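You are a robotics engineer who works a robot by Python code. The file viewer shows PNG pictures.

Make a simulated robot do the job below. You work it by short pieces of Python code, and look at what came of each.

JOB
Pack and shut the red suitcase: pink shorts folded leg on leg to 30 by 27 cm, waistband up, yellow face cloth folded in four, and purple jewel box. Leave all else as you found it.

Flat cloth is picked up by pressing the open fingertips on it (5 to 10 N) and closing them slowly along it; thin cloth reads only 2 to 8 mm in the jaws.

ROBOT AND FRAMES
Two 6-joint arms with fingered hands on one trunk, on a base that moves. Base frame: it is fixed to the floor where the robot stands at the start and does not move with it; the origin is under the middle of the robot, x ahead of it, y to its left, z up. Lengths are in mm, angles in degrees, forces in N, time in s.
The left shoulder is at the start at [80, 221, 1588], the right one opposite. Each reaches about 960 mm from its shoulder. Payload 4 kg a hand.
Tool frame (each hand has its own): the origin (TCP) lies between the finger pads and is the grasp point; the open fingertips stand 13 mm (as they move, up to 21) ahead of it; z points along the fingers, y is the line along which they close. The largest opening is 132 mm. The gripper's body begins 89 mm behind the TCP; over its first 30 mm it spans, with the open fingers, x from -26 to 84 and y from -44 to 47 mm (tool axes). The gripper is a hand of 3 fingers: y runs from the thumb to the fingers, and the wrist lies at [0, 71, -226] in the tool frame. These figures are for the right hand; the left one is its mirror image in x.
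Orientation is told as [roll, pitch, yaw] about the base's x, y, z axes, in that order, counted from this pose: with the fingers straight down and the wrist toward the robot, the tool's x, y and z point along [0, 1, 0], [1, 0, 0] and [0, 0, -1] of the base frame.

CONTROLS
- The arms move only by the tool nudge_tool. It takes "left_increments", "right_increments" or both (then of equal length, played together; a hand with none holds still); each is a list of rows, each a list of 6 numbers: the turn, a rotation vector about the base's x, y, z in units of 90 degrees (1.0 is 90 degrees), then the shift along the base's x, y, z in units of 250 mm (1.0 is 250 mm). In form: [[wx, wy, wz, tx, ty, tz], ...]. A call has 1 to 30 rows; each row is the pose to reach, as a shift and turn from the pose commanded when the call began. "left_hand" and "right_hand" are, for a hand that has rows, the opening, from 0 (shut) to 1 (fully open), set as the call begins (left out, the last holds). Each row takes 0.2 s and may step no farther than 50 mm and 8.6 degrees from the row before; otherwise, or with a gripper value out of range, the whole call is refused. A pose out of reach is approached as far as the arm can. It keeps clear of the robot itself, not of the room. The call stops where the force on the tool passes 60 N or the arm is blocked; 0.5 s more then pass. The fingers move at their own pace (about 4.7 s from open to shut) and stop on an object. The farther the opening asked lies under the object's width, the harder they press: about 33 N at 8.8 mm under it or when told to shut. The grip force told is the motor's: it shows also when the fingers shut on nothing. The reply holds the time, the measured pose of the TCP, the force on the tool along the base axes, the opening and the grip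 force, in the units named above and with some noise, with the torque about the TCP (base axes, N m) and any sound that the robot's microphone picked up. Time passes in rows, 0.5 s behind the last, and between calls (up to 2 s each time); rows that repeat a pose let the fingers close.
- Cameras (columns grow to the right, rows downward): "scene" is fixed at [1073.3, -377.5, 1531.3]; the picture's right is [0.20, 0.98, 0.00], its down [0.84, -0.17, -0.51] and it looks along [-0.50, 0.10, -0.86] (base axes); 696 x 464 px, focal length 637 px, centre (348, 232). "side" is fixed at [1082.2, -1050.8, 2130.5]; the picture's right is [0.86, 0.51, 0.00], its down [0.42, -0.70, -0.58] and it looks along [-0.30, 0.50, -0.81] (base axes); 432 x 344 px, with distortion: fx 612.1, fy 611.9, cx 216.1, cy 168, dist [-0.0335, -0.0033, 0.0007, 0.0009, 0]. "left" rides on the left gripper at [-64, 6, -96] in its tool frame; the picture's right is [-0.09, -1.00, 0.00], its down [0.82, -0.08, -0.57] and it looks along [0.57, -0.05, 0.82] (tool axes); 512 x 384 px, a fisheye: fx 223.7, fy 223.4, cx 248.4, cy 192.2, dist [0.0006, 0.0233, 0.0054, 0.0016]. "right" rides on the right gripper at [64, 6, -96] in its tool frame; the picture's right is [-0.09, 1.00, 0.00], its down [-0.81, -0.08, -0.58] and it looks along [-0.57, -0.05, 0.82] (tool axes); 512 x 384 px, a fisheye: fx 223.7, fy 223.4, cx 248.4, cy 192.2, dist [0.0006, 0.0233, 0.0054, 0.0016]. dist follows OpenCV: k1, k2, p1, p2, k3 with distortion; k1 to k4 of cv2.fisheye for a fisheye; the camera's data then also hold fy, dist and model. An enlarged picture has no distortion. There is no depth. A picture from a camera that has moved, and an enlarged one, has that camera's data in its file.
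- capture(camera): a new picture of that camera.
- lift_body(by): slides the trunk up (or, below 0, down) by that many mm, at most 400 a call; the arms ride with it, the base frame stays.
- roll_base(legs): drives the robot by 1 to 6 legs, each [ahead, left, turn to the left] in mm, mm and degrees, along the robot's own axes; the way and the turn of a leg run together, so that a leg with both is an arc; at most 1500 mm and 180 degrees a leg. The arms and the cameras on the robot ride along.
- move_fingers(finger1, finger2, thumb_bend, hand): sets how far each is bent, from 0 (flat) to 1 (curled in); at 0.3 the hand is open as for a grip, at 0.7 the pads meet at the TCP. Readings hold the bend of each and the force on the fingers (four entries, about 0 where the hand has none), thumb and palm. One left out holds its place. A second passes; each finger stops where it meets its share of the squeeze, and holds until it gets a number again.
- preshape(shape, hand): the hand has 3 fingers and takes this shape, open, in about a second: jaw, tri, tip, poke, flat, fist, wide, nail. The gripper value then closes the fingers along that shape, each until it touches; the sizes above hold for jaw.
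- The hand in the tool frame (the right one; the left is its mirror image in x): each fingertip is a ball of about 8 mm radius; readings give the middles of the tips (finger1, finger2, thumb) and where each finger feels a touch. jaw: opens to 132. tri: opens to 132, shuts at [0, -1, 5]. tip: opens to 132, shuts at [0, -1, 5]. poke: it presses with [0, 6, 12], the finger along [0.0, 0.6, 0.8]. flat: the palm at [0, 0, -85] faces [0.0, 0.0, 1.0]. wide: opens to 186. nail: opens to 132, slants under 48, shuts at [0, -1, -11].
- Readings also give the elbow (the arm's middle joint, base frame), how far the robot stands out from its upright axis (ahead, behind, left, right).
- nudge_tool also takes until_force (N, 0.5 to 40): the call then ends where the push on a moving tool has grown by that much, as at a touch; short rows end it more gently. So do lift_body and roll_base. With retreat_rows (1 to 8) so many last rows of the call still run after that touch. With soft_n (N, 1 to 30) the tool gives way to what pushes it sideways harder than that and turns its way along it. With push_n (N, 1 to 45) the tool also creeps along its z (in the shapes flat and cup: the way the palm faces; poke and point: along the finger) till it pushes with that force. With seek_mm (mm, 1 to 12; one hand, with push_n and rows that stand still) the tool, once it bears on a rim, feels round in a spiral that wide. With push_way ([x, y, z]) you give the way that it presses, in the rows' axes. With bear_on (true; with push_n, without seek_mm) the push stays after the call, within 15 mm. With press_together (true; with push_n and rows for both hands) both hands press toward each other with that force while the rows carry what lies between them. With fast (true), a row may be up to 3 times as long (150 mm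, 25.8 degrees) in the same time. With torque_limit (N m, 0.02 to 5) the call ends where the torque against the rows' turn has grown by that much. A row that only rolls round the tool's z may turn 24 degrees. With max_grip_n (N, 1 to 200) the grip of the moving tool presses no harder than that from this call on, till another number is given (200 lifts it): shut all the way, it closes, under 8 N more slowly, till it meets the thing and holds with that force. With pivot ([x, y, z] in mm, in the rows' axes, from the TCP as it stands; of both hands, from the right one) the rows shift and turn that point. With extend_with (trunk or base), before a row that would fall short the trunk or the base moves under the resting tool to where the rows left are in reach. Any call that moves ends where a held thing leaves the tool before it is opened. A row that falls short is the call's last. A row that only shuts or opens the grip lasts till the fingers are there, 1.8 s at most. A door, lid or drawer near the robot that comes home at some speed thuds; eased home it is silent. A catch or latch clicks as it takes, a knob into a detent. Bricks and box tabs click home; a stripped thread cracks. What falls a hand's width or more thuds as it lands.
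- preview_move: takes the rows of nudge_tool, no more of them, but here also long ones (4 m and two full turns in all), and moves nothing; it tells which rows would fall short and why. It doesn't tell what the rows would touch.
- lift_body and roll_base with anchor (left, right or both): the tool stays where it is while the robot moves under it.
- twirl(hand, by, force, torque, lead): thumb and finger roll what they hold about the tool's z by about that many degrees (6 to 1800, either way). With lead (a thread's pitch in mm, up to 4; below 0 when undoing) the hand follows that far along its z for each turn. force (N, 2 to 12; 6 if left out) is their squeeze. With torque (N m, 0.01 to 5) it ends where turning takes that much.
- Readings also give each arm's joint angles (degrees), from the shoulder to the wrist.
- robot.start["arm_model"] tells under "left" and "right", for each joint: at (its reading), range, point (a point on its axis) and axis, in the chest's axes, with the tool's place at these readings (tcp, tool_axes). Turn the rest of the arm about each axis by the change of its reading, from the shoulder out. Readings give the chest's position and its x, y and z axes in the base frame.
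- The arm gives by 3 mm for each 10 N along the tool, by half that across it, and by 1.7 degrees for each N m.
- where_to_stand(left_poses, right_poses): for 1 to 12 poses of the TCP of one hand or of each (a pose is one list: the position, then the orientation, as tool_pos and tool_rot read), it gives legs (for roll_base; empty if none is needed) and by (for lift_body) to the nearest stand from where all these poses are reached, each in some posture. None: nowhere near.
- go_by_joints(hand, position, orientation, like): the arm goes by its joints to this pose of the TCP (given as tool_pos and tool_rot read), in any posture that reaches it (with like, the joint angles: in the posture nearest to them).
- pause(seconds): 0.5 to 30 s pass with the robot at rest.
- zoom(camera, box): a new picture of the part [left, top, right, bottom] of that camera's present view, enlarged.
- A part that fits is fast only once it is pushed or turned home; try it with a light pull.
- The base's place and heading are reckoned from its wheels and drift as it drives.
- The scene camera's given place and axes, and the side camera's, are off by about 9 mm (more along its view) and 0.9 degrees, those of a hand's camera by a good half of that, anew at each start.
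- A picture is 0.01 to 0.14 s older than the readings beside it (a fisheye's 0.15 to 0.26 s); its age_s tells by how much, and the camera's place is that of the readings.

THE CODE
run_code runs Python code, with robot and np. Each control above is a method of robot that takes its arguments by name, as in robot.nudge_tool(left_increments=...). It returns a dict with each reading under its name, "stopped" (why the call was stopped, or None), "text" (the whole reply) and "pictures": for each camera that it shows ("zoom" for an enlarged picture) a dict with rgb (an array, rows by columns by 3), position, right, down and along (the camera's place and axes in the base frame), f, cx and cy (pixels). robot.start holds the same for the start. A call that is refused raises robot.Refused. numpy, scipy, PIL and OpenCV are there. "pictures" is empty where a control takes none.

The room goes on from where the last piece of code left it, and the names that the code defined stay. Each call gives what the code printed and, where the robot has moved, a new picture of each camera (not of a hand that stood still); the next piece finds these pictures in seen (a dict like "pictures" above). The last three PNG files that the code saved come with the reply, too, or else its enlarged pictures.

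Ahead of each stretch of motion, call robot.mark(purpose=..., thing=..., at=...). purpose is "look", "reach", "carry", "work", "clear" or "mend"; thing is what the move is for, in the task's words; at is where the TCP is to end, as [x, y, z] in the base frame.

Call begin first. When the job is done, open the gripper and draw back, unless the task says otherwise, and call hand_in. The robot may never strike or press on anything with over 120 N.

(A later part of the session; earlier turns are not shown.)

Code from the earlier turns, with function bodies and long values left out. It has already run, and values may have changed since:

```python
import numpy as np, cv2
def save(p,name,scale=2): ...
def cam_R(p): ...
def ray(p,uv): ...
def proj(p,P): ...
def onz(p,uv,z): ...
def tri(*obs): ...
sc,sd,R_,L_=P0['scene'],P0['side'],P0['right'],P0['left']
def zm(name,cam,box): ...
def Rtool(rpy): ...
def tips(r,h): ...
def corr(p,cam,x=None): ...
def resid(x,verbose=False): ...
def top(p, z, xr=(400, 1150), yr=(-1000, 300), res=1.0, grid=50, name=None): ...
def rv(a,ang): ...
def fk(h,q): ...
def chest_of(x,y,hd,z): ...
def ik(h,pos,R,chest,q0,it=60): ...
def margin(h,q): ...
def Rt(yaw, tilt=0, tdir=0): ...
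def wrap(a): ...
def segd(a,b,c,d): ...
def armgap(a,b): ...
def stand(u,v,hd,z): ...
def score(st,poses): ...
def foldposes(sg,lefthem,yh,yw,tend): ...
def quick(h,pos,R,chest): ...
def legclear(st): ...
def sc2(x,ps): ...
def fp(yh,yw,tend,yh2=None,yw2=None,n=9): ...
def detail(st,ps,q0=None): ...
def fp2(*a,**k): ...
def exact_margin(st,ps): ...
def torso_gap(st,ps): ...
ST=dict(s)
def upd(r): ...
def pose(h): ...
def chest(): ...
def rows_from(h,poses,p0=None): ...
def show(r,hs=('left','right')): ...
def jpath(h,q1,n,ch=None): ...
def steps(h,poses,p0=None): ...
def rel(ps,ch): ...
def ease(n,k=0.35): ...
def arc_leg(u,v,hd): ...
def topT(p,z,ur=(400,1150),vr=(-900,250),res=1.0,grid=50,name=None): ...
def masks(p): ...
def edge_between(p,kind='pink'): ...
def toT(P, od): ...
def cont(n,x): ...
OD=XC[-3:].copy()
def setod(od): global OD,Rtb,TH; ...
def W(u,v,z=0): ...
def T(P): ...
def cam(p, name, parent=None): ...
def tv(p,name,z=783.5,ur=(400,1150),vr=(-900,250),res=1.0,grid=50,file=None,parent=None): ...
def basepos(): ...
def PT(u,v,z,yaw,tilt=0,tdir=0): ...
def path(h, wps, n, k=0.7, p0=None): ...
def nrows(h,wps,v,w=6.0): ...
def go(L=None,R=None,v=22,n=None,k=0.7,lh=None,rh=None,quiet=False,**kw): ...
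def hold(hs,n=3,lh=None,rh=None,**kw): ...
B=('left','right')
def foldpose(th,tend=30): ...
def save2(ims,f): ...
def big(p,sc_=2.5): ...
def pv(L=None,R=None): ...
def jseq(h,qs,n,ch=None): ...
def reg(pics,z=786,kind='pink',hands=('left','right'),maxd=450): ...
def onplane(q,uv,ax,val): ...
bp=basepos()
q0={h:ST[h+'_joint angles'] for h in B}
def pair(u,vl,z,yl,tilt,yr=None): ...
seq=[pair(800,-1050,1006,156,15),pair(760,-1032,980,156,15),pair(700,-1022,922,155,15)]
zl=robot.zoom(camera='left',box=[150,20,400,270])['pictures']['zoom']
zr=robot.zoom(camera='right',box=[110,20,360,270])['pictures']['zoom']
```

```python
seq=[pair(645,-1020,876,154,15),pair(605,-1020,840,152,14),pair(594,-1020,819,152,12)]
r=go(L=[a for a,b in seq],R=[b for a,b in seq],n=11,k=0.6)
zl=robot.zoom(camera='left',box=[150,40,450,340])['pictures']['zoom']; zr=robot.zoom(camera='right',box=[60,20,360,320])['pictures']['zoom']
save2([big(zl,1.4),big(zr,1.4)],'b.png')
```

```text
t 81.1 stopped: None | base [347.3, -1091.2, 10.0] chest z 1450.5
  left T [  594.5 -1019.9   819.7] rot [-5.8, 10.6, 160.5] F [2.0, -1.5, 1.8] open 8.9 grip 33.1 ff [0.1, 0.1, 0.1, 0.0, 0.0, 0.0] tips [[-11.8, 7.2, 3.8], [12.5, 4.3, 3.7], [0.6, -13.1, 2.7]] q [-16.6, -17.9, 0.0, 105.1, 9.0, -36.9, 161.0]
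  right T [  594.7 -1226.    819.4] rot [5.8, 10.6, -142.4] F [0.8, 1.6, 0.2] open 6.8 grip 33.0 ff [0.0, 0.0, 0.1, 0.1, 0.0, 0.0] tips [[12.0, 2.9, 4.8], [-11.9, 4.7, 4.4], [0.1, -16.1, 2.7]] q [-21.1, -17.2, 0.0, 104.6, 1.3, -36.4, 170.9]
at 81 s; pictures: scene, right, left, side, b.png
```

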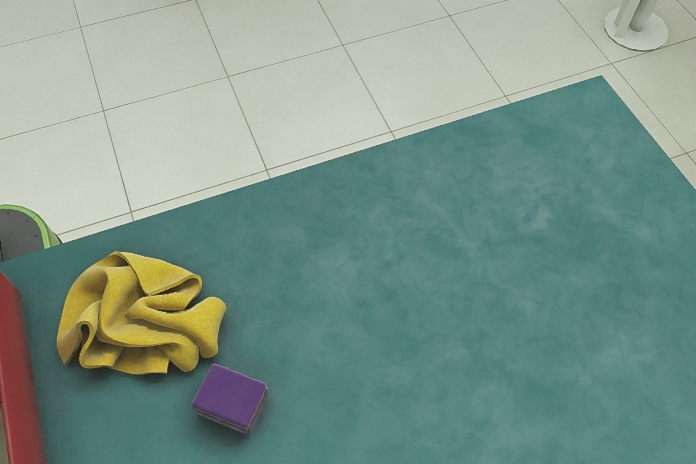

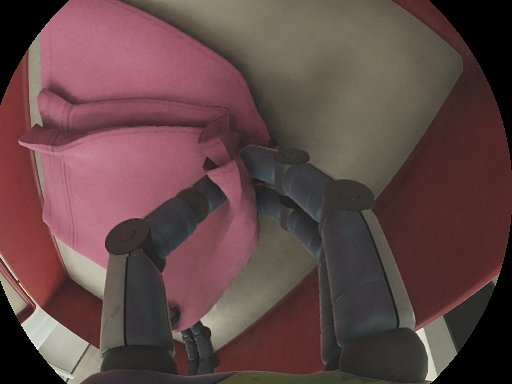

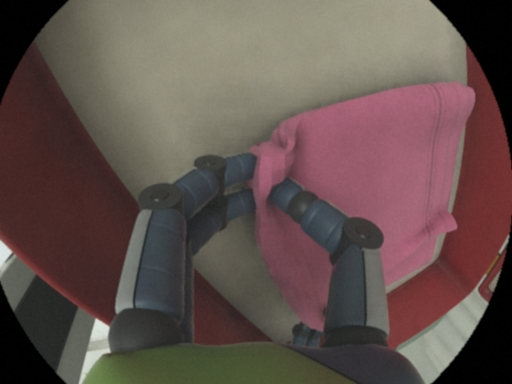

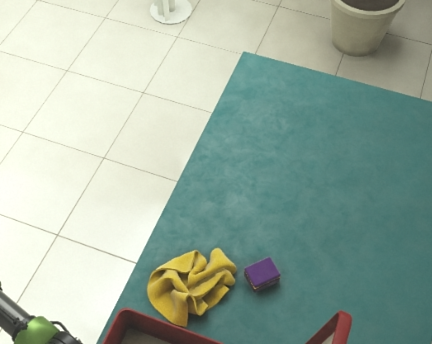

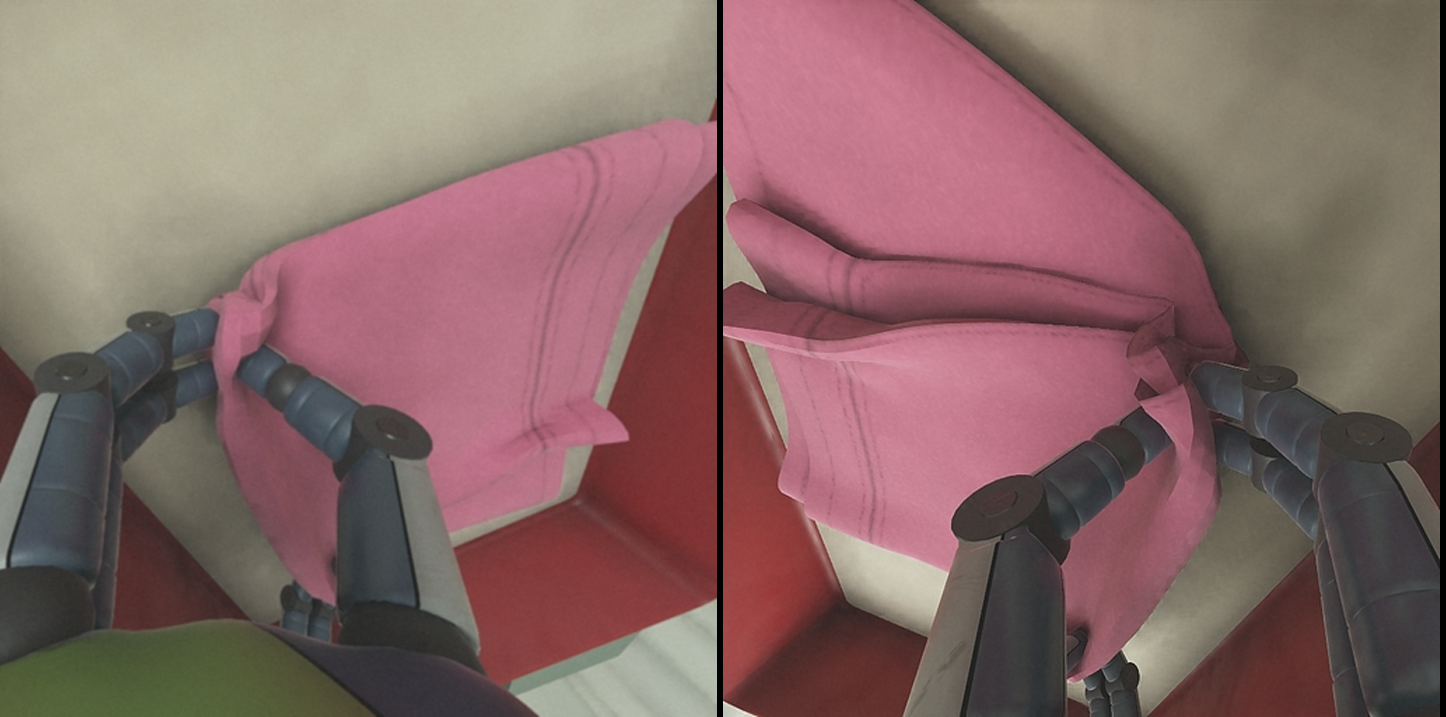

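```python
robot.mark(purpose='clear',thing='pink shorts',at=W(610,-1000,980).tolist())
a,b=pair(594,-1020,821,150,6)
r=go(L=[a],R=[b],n=4,lh=0.24,rh=0.24)
seq=[pair(592,-1020,870,148,4),pair(610,-1020,930,146,2),pair(640,-1020,990,144,0)]
r=go(L=[a for a,b in seq],R=[b for a,b in seq],n=9)
```

```text
t 82.5 stopped: None | base [347.2, -1091.2, 10.0] chest z 1450.5
  left T [  593.5 -1019.9   820.5] rot [-3.1, 4.9, 159.1] F [-0.1, 0.3, 0.1] open 32.8 grip 0.0 ff [0.0, 0.0, 0.0, 0.0, 0.0, 0.1] tips [[-12.7, 23.8, 4.9], [12.1, 24.2, 4.2], [-0.1, -25.1, 4.2]] q [-15.0, -14.8, 0.0, 104.6, 12.1, -46.1, 158.4]
  right T [  595.3 -1225.7   820.6] rot [3.1, 5.6, -140.3] F [0.3, -0.1, -0.2] open 32.6 grip 0.1 ff [0.0, 0.1, 0.1, 0.0, 0.1, 0.0] tips [[11.8, 25.1, 4.7], [-11.7, 24.8, 5.7], [0.7, -25.6, 3.3]] q [-18.7, -14.4, 0.0, 104.1, 8.1, -44.5, 164.3]
t 84.8 stopped: None | base [347.3, -1091.2, 10.0] chest z 1450.4
  left T [  639.9 -1019.6   989.5] rot [0.0, 0.2, 153.4] F [0.0, -0.2, 0.0] open 32.6 grip 0.1 ff [0.1, 0.1, 0.1, 0.0, 0.1, 0.0] tips [[-12.7, 23.8, 4.9], [12.1, 24.2, 4.2], [-0.1, -25.1, 4.2]] q [-10.9, -0.2, 0.0, 120.7, 16.2, -83.2, 158.1]
  right T [  641.3 -1226.7   989.6] rot [-0.2, -0.2, -135.0] F [0.0, -0.3, -0.4] open 31.6 grip 0.1 ff [0.1, 0.1, 0.0, 0.1, 0.0, 0.1] tips [[12.0, 23.9, 6.6], [-11.7, 24.8, 5.7], [0.7, -25.6, 3.3]] q [-13.8, 0.4, 0.0, 120.0, 13.8, -82.7, 161.5]
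at 85 s; pictures: scene, right, left, side
```

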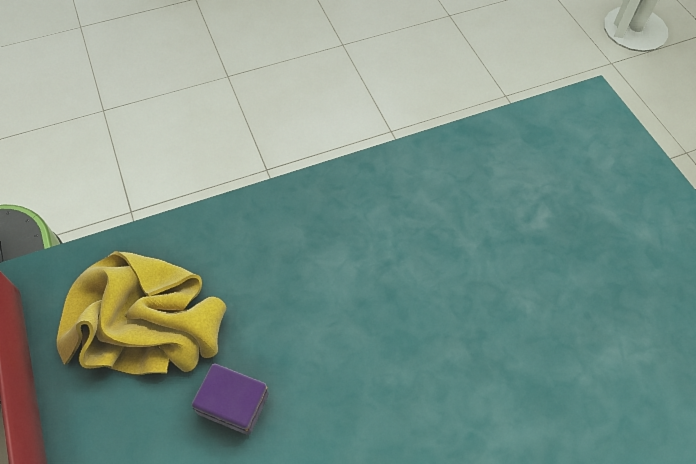

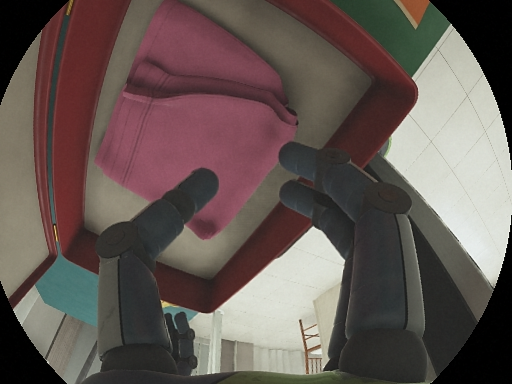

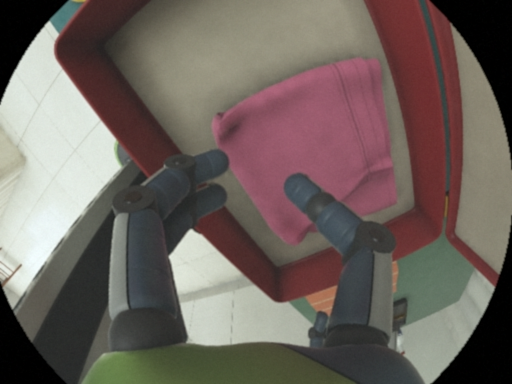

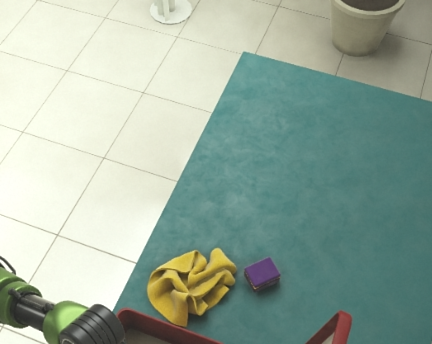

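```python
S6=dict(seen)
kw=dict(ur=(480,880),vr=(-1380,-930),res=0.6,grid=25)
save2([tv(S6[c],c,z=793,**kw) for c in('left','right')],'a.png')
zl=robot.zoom(camera='left',box=[195,40,420,265])['pictures']['zoom']; zr=robot.zoom(camera='right',box=[75,0,320,245])['pictures']['zoom']
save2([big(zl,1.5),big(zr,1.5)],'b.png')
```

```text
at 85 s; pictures: a.png, b.png
```

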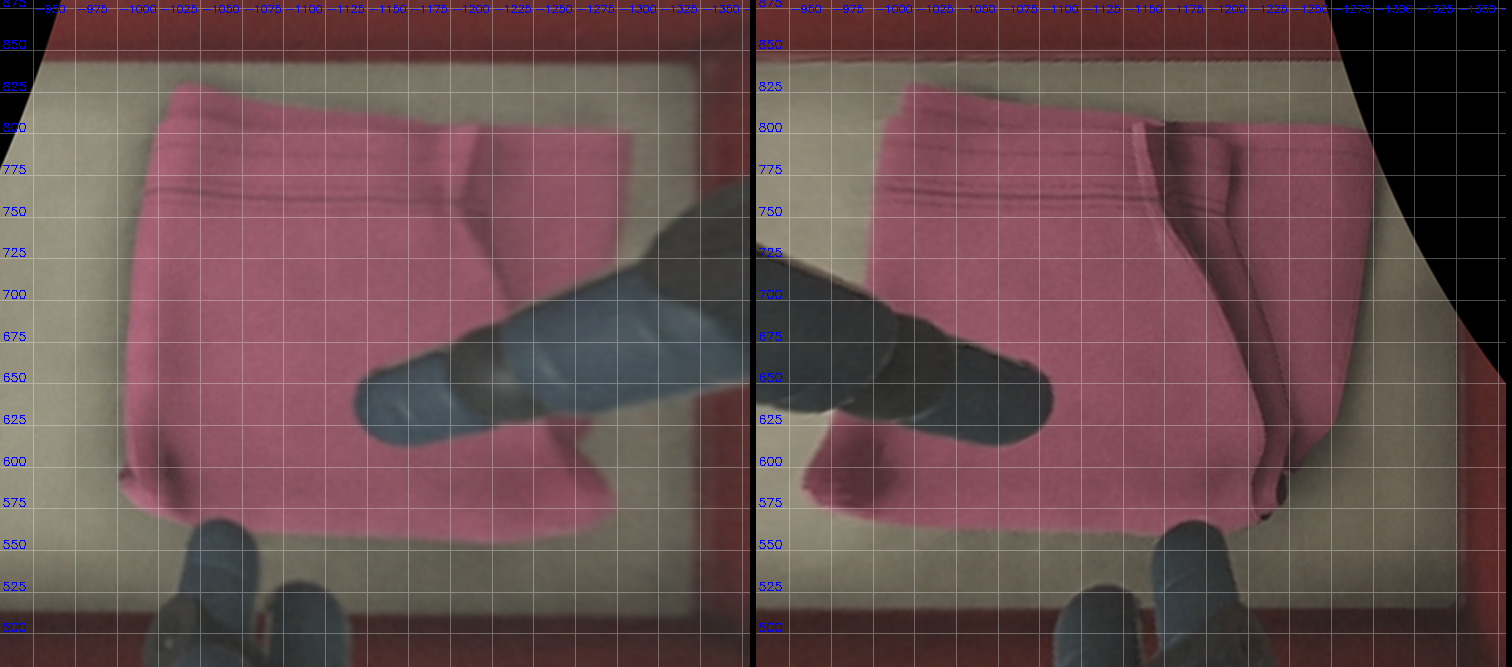

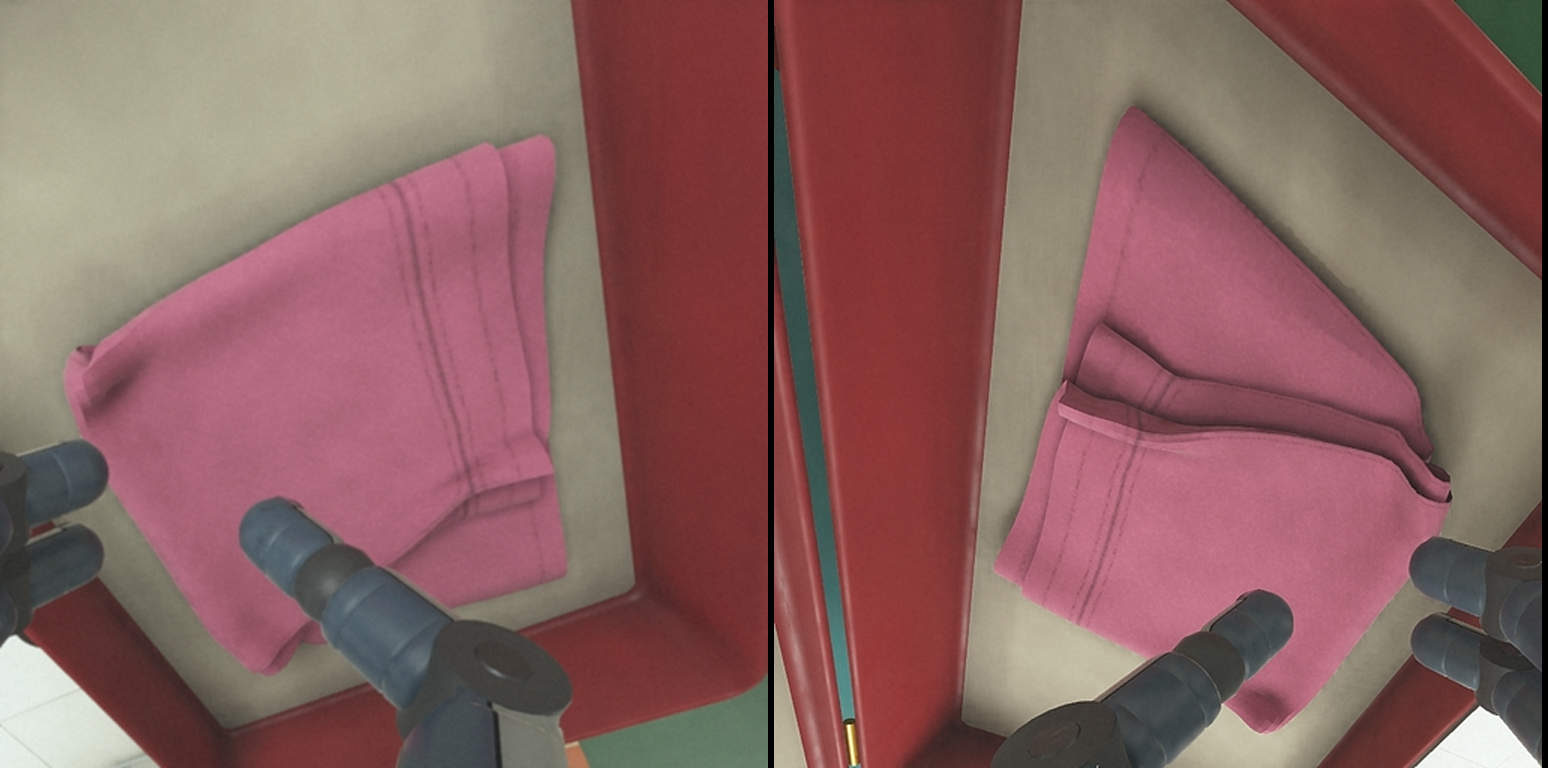

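```python
pk=np.array([(590,-995),(700,-1003),(825,-1030),(803,-1303),(625,-1278),(570,-1252),(560,-1225),(565,-1060)],np.float32); print(cv2.minAreaRect(pk))
Y1=robot.zoom(camera='scene',box=[45,240,240,385])['pictures']['zoom']; save2([big(Y1,2)],'a.png')
Y2=robot.zoom(camera='side',box=[140,240,250,335])['pictures']['zoom']; save2([big(Y2,3)],'b.png')
kw=dict(ur=(480,720),vr=(-790,-540),res=0.35,grid=25)
save2([tv(Y1,'scene',z=795,**kw),tv(Y2,'side',z=795,**kw)],'c.png')
```

```text
((686.717529296875, -1147.779541015625), (290.7570495605469, 256.7500915527344), 85.39270782470703)
at 85 s; pictures: a.png, b.png, c.png
```

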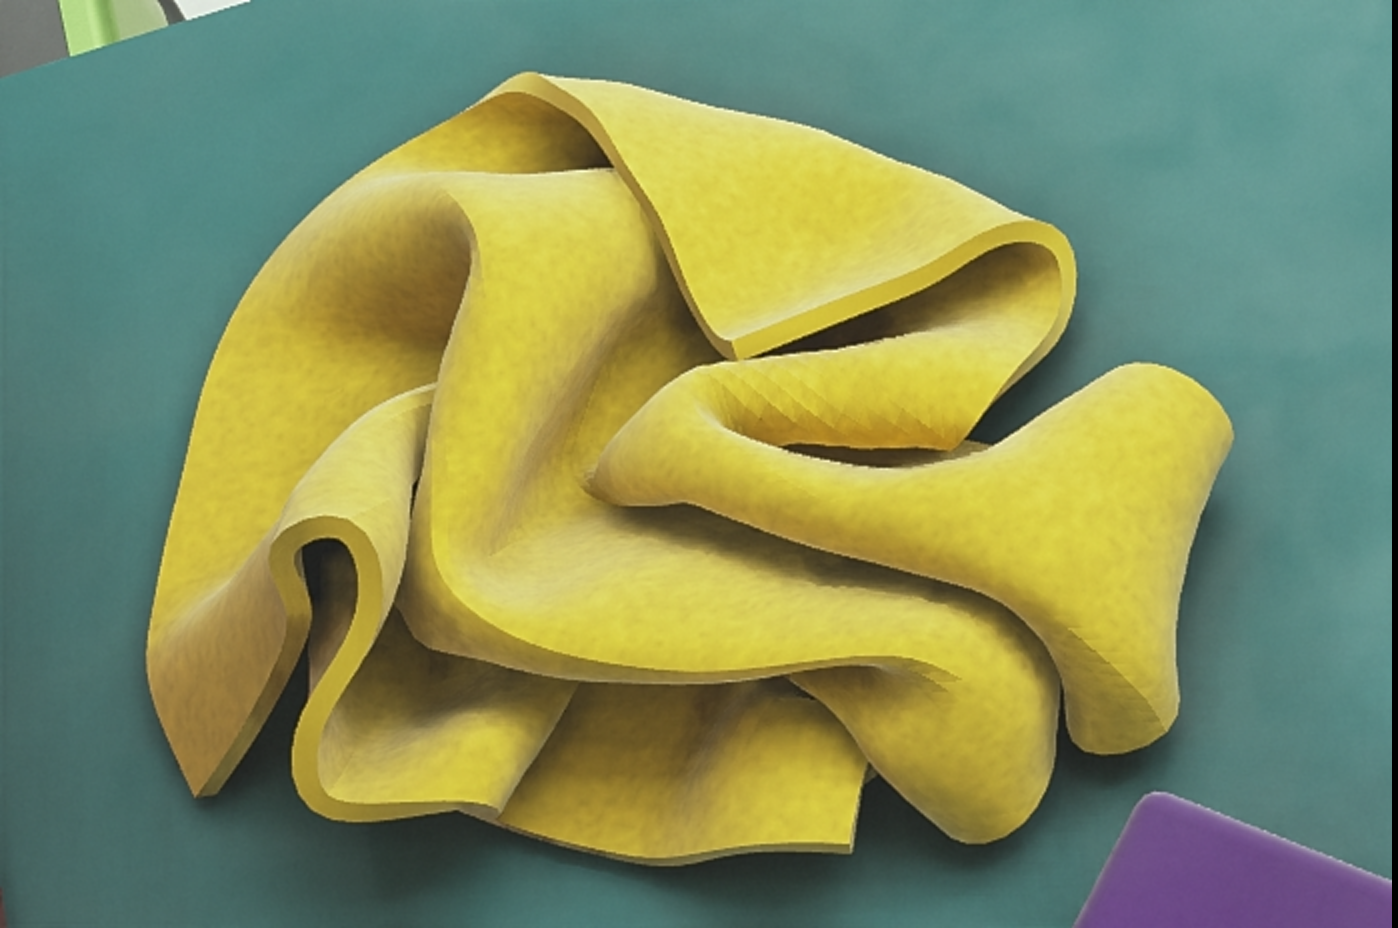

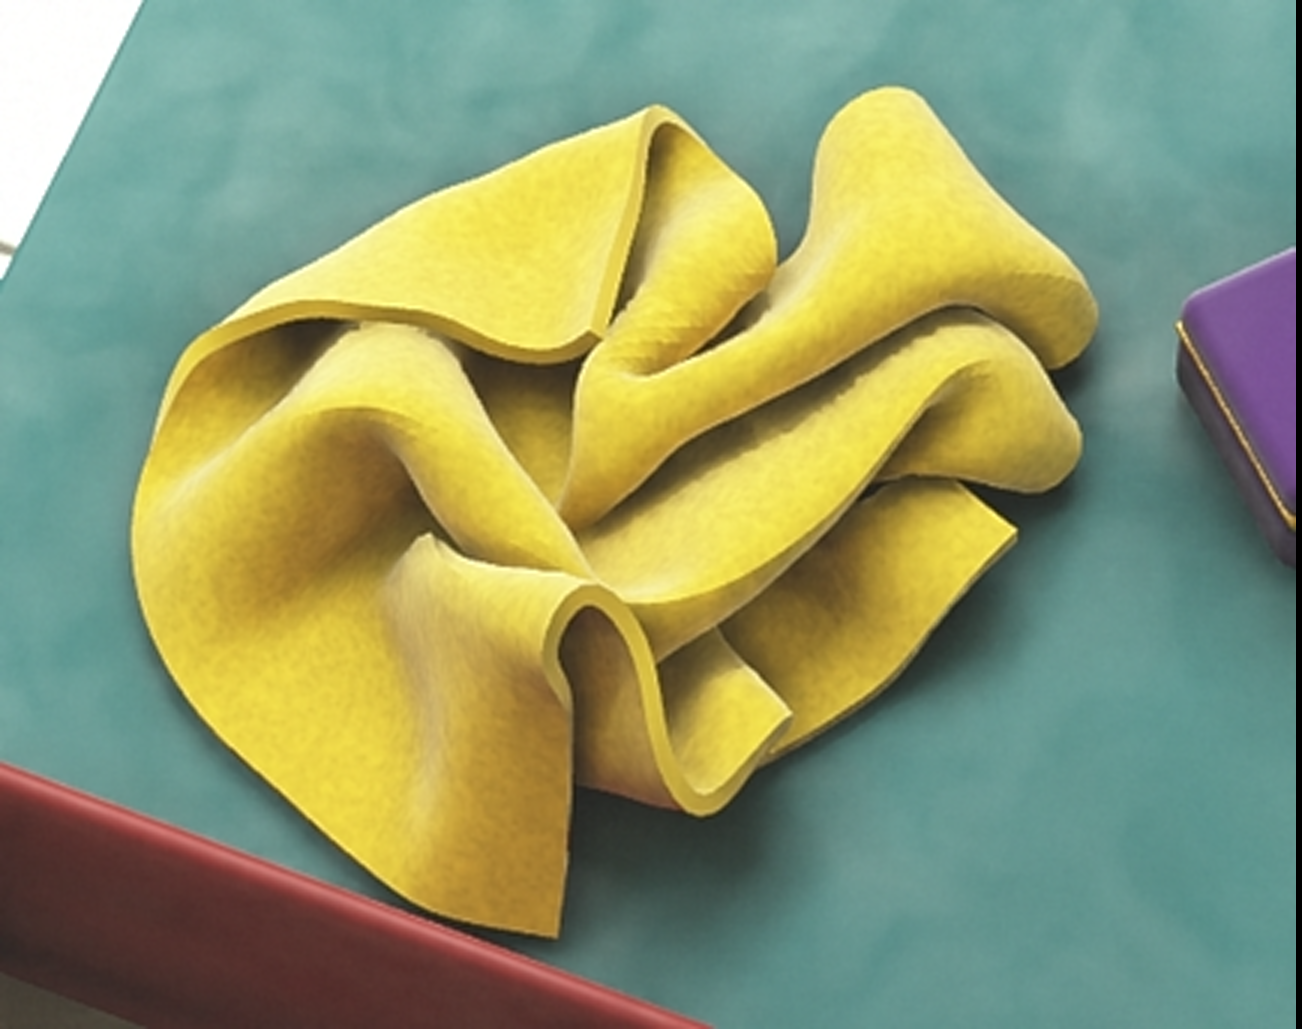

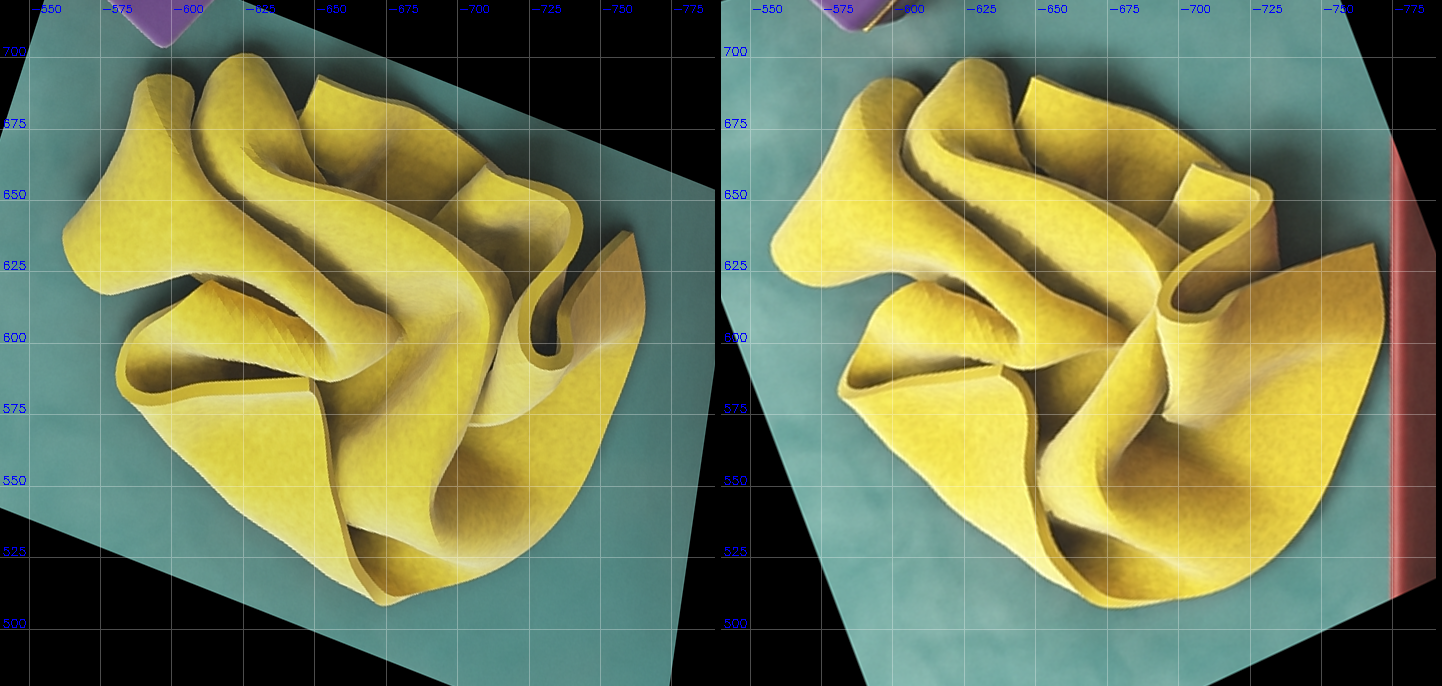

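```python
c1,c2=cam(Y1,'scene'),cam(Y2,'side')
for n,a,b in(('A',(735,345),(597,330)),('B',(205,795),(557,936)),('C',(853,848),(1017,531)),('loop top',(327,517),(590,584)),('zfold',(497,808),(791,715)),('loop low',(330,815),(707,812)),('lobe1 tip',(985,840),(1065,480)),('lobe2 tip',(1120,750),(1085,345)),('lobe1 top',(900,665),(965,345)),('Afold1',(530,75),(185,350)),('Afold2',(1045,225),(655,108)),('CD edge',(866,765),(958,482)),('CB mid',(665,860),(885,685))):
    print(n,tri((c1,(a[0]/2,a[1]/2)),(c2,(b[0]/3,b[1]/3))))
J1=robot.zoom(camera='scene',box=[170,350,290,445])['pictures']['zoom']; J2=robot.zoom(camera='side',box=[230,245,300,305])['pictures']['zoom']
save2([big(J1,1.3),big(J2,1.8)],'a.png')
```

```text
A (array([ 594.9, -645.2,  813.2]), [0.2, 0.2])
B (array([ 632.7, -763.4,  781.3]), [0.1, 0.1])
C (array([ 694.2, -650.3,  797.3]), [0.4, 0.4])
loop top (array([ 623.2, -715.2,  851.9]), [0.2, 0.2])
zfold (array([ 664.6, -708.4,  802.1]), [0.4, 0.4])
loop low (array([ 656.6, -736. ,  806.1]), [0.3, 0.3])
lobe1 tip (array([ 697.2, -629.1,  783.8]), [0.5, 0.5])
lobe2 tip (array([ 691.7, -600.3,  790. ]), [0.0, 0.0])
lobe1 top (array([ 675.5, -629.2,  830.1]), [2.4, 2.4])
Afold1 (array([ 507.6, -672.8,  792.3]), [0.4, 0.4])
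Afold2 (array([ 583.3, -583.6,  798.2]), [0.2, 0.2])
CD edge (array([ 678.7, -644.1,  796.6]), [0.9, 0.9])
CB mid (array([ 676.9, -686.1,  779.9]), [0.2, 0.2])
at 85 s; pictures: a.png
```

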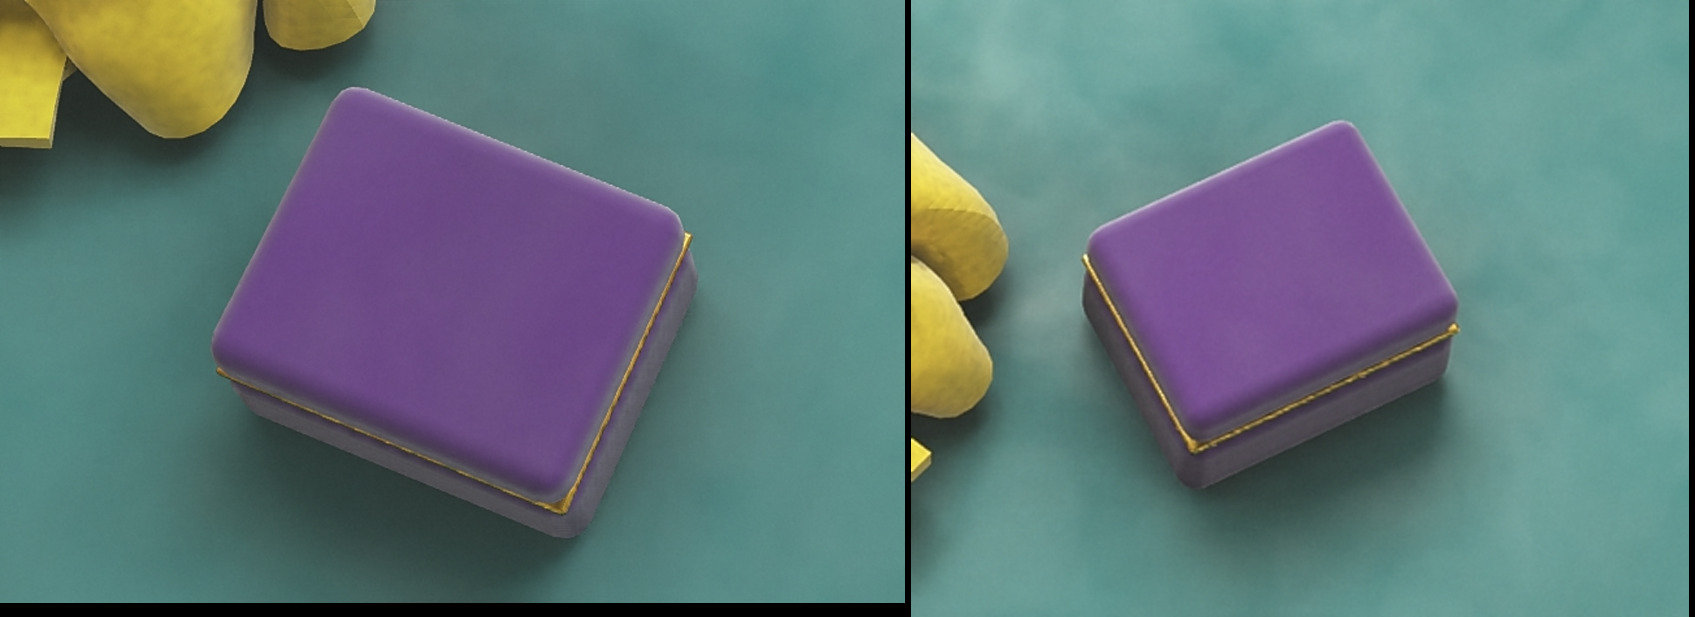

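```python
robot.mark(purpose='reach',thing='yellow face cloth',at=W(602,-751,797).tolist())
leg=arc_leg(150,-915,0.0); print(leg)
r=upd(robot.roll_base(legs=[leg])); show(r); print(basepos().round(1))
```

```text
[-9.853479817680068, 223.09157581998568, -0.7413848678822887]
t 87.1 stopped: None | base [297.8, -867.2, 8.8] chest z 1450.5
  left T [ 633.  -802.7  989.8] rot [0.2, 0.1, 152.5] F [0.0, 0.0, 0.2] open 32.6 grip 0.1 ff [0.1, 0.0, 0.1, 0.0, 0.0, 0.1] tips [[-12.7, 23.8, 4.9], [12.1, 24.2, 4.2], [-0.1, -25.1, 4.2]] q [-10.9, 0.0, 0.0, 120.5, 16.3, -83.5, 158.1]
  right T [  630.4 -1009.6   990.2] rot [-0.1, -0.2, -135.8] F [0.1, -0.4, 0.3] open 31.6 grip 0.1 ff [0.1, 0.1, 0.0, 0.0, 0.0, 0.0] tips [[12.0, 23.9, 6.6], [-11.7, 24.8, 5.7], [0.7, -25.6, 3.3]] q [-13.8, 0.4, 0.0, 120.1, 13.8, -82.8, 161.5]
[ 1.4850e+02 -9.0900e+02 -5.0000e-01  1.4505e+03]
at 87 s; pictures: scene, right, left, side
```

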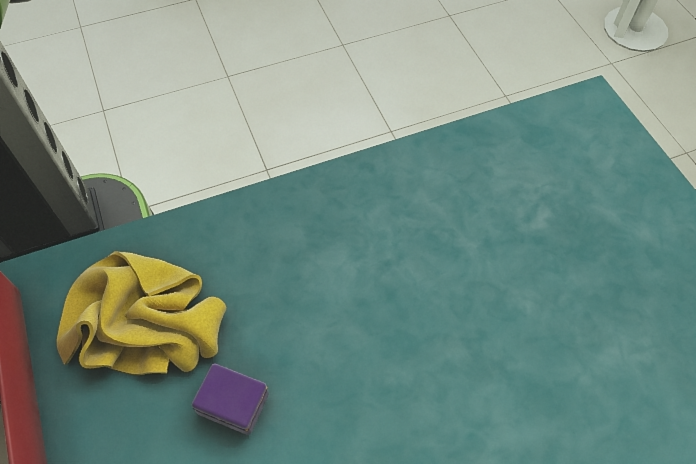

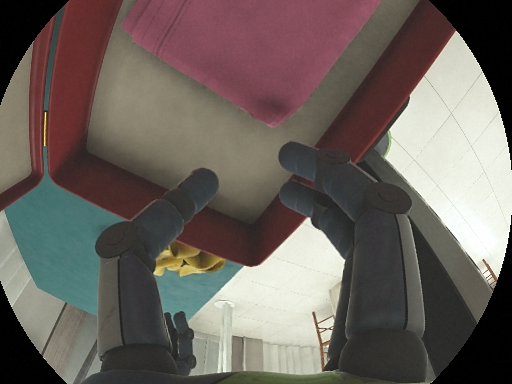

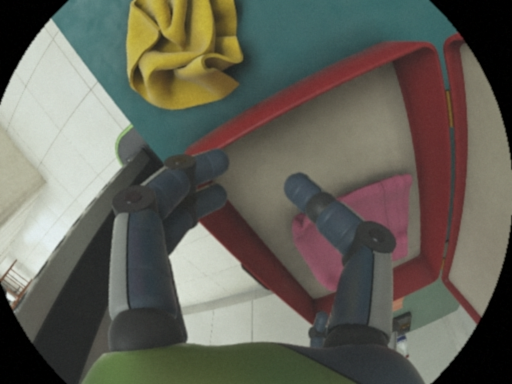

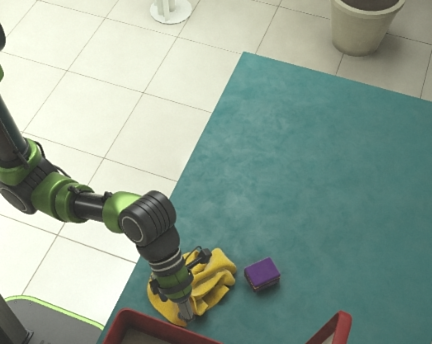

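```python
S7=dict(seen)
kw=dict(ur=(440,760),vr=(-860,-560),res=0.5,grid=25)
save2([tv(S7['left'],'left',z=782,**kw),tv(sd,'side',z=782,**kw)],'a.png')
def marktips(camname,box,f,hs=B,sc_=2):
    z=robot.zoom(camera=camname,box=box)['pictures']['zoom']; im=big(z,sc_)
    for h in hs:
        for u,v in proj(cam(z,camname),T(tips(ST,h))):
            if np.isfinite(u): cv2.circle(im,(int(u*sc_),int(v*sc_)),4,(255,0,0),1)
    save2([im],f); return z
marktips('side',[130,250,230,330],'b.png');
```

```text
at 87 s; pictures: a.png, b.png
```

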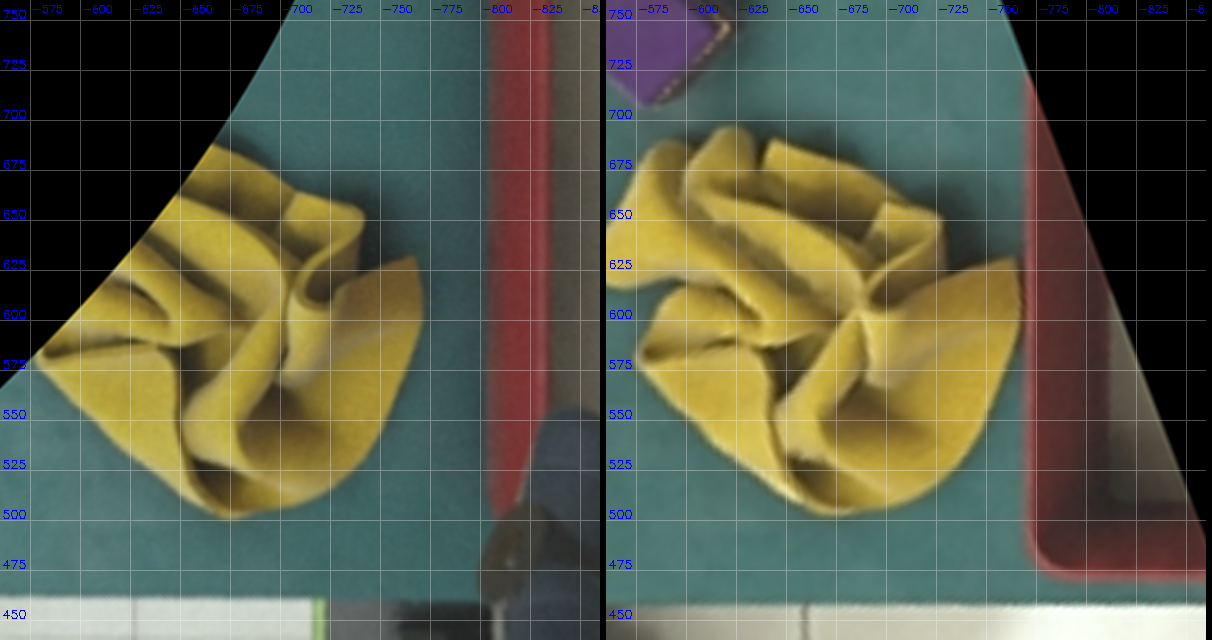

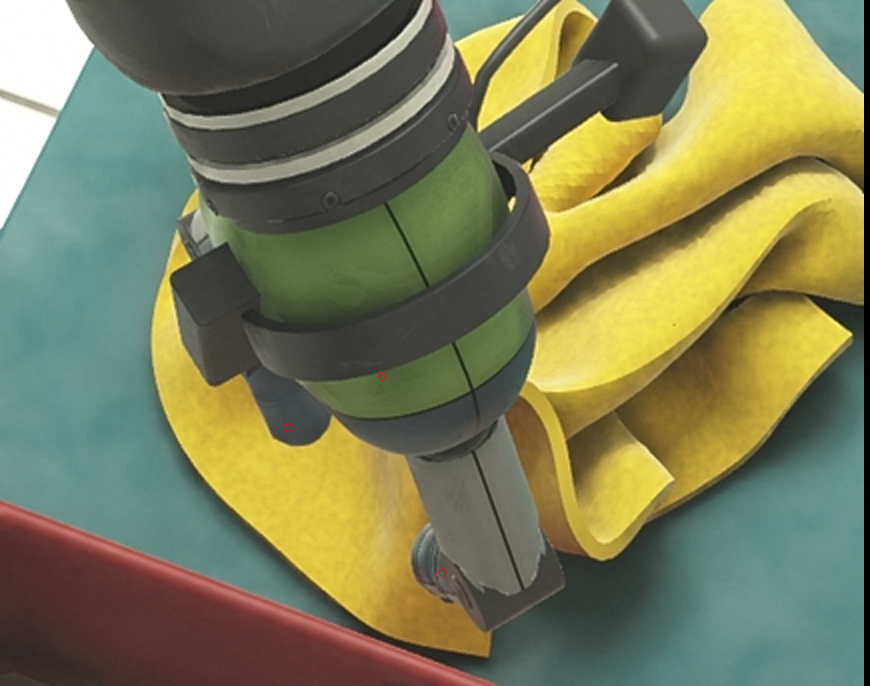

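```python
setod(OD+[-1,3,0])
Lw=[PT(612,-760,940,154),PT(603,-750,880,160),PT(603,-751,806,161)]
print(pv(Lw)); detail(basepos(),[(w,None) for w in Lw],{h:ST[h+'_joint angles'] for h in B})
r=go(L=Lw,n=11,lh=0.29)
```

```text
every row is in reach
 l e0 re 287 elz1074 q[ -7  -7 118  12 -74 162] 
 l e0 re 254 elz1075 q[ -7 -10 112   9 -62 166] 
 l e0 re 197 elz1075 q[ -8 -10  99   9 -50 166] 
t 89.9 stopped: None | base [297.8, -867.3, 8.7] chest z 1450.5
  left T [ 602.8 -752.4  806.6] rot [0.1, -0.2, 169.9] F [-0.1, -0.3, 0.7] open 38.2 grip 0.1 ff [0.1, 0.1, 0.0, 0.0, 0.0, 0.1] tips [[-11.8, 27.0, 5.2], [12.1, 27.3, 4.9], [-0.2, -27.6, 4.6]] q [-6.9, -10.7, 0.0, 100.0, 10.1, -50.5, 164.4]
at 90 s; pictures: scene, left, side
```

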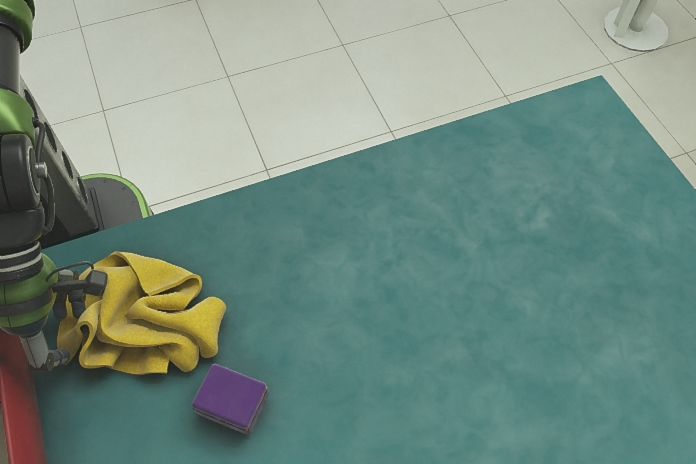

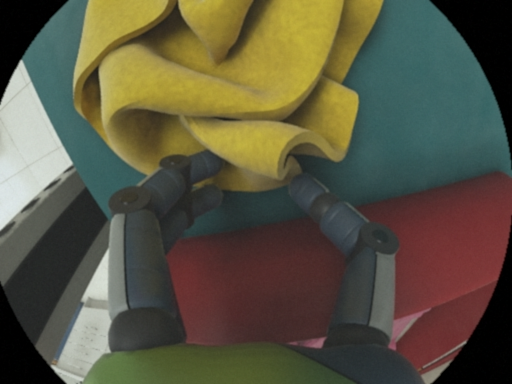

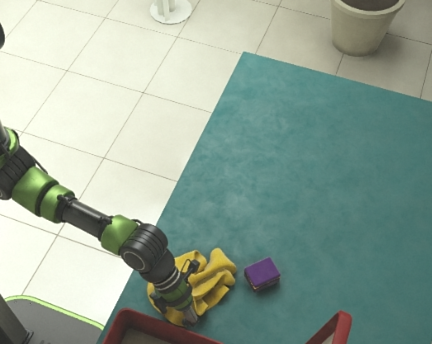

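```python
r=hold(('left',),6,push_n=6)
zl=robot.zoom(camera='left',box=[170,100,350,250])['pictures']['zoom']; z=robot.zoom(camera='scene',box=[10,280,150,390])['pictures']['zoom']
save2([big(zl,1.4),big(z,1.2)],'b.png'); print(T(tips(ST,'left')).round())
```

```text
t 91.5 stopped: None | base [297.9, -867.3, 8.7] chest z 1450.5
  left T [ 602.7 -752.4  797.7] rot [0.1, -0.2, 169.9] F [-0.6, -0.5, 2.7] open 38.3 grip 0.0 ff [0.0, 0.0, 0.1, 0.0, 0.0, 0.1] tips [[-11.8, 27.0, 5.2], [12.1, 27.3, 4.9], [-0.2, -27.6, 4.6]] q [-6.9, -10.5, 0.0, 98.3, 10.3, -49.0, 164.0]
[[ 581. -732.  793.]
 [ 573. -755.  793.]
 [ 629. -761.  793.]]
at 92 s; pictures: scene, left, side, b.png
```

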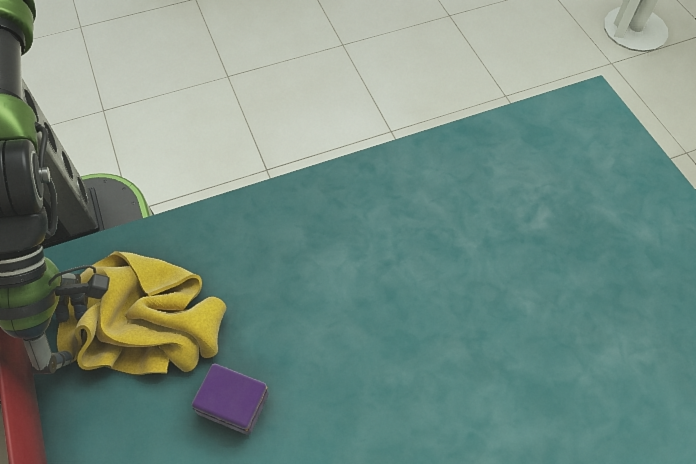

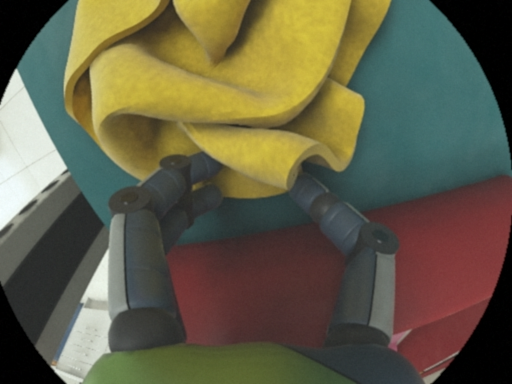

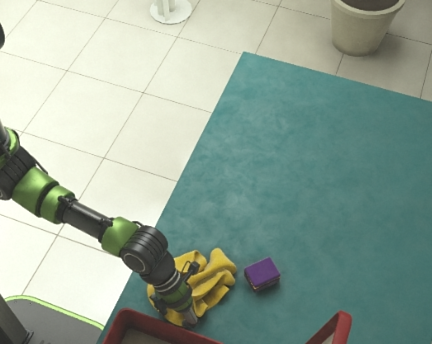

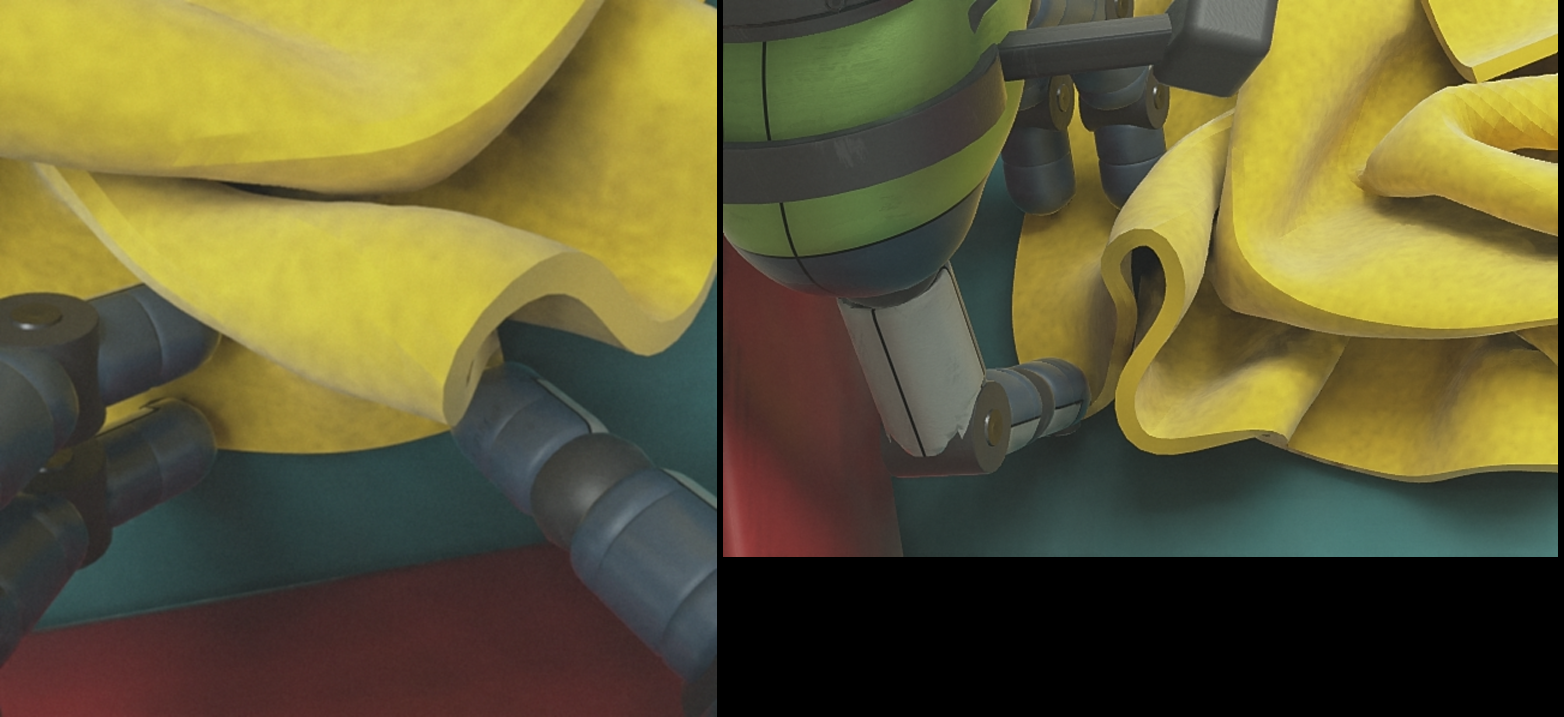

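```python
r=hold(('left',),3,push_n=7)
r=hold(('left',),4,lh=0,push_n=7)
zl=robot.zoom(camera='left',box=[170,100,350,250])['pictures']['zoom']; z=robot.zoom(camera='scene',box=[10,280,150,390])['pictures']['zoom']
save2([big(zl,1.4),big(z,1.2)],'b.png'); print(T(tips(ST,'left')).round())
```

```text
t 92.4 stopped: None | base [297.8, -867.3, 8.7] chest z 1450.5
  left T [ 602.8 -752.3  796.9] rot [0.1, -0.2, 169.9] F [-0.5, -1.4, 6.1] open 38.5 grip 0.1 ff [0.1, 0.0, 0.0, 0.0, 0.1, 0.1] tips [[-11.8, 27.0, 5.2], [12.1, 27.3, 4.9], [-0.2, -27.6, 4.6]] q [-6.9, -10.4, 0.0, 98.1, 10.3, -48.9, 163.9]
t 95.6 stopped: None | base [297.9, -867.3, 8.7] chest z 1450.5
  left T [ 603.2 -752.4  796.6] rot [0.0, -0.1, 170.4] F [-1.0, 0.5, 6.5] open 2.3 grip 32.9 ff [0.0, 0.0, 0.1, 0.1, 0.0, 0.0] tips [[-11.6, 6.0, 5.0], [12.2, 4.8, 4.9], [-0.1, -9.7, 3.4]] q [-7.1, -10.4, 0.0, 98.0, 9.6, -48.7, 164.9]
[[ 601. -739.  792.]
 [ 595. -762.  792.]
 [ 612. -755.  793.]]
at 96 s; pictures: scene, left, side, b.png
```

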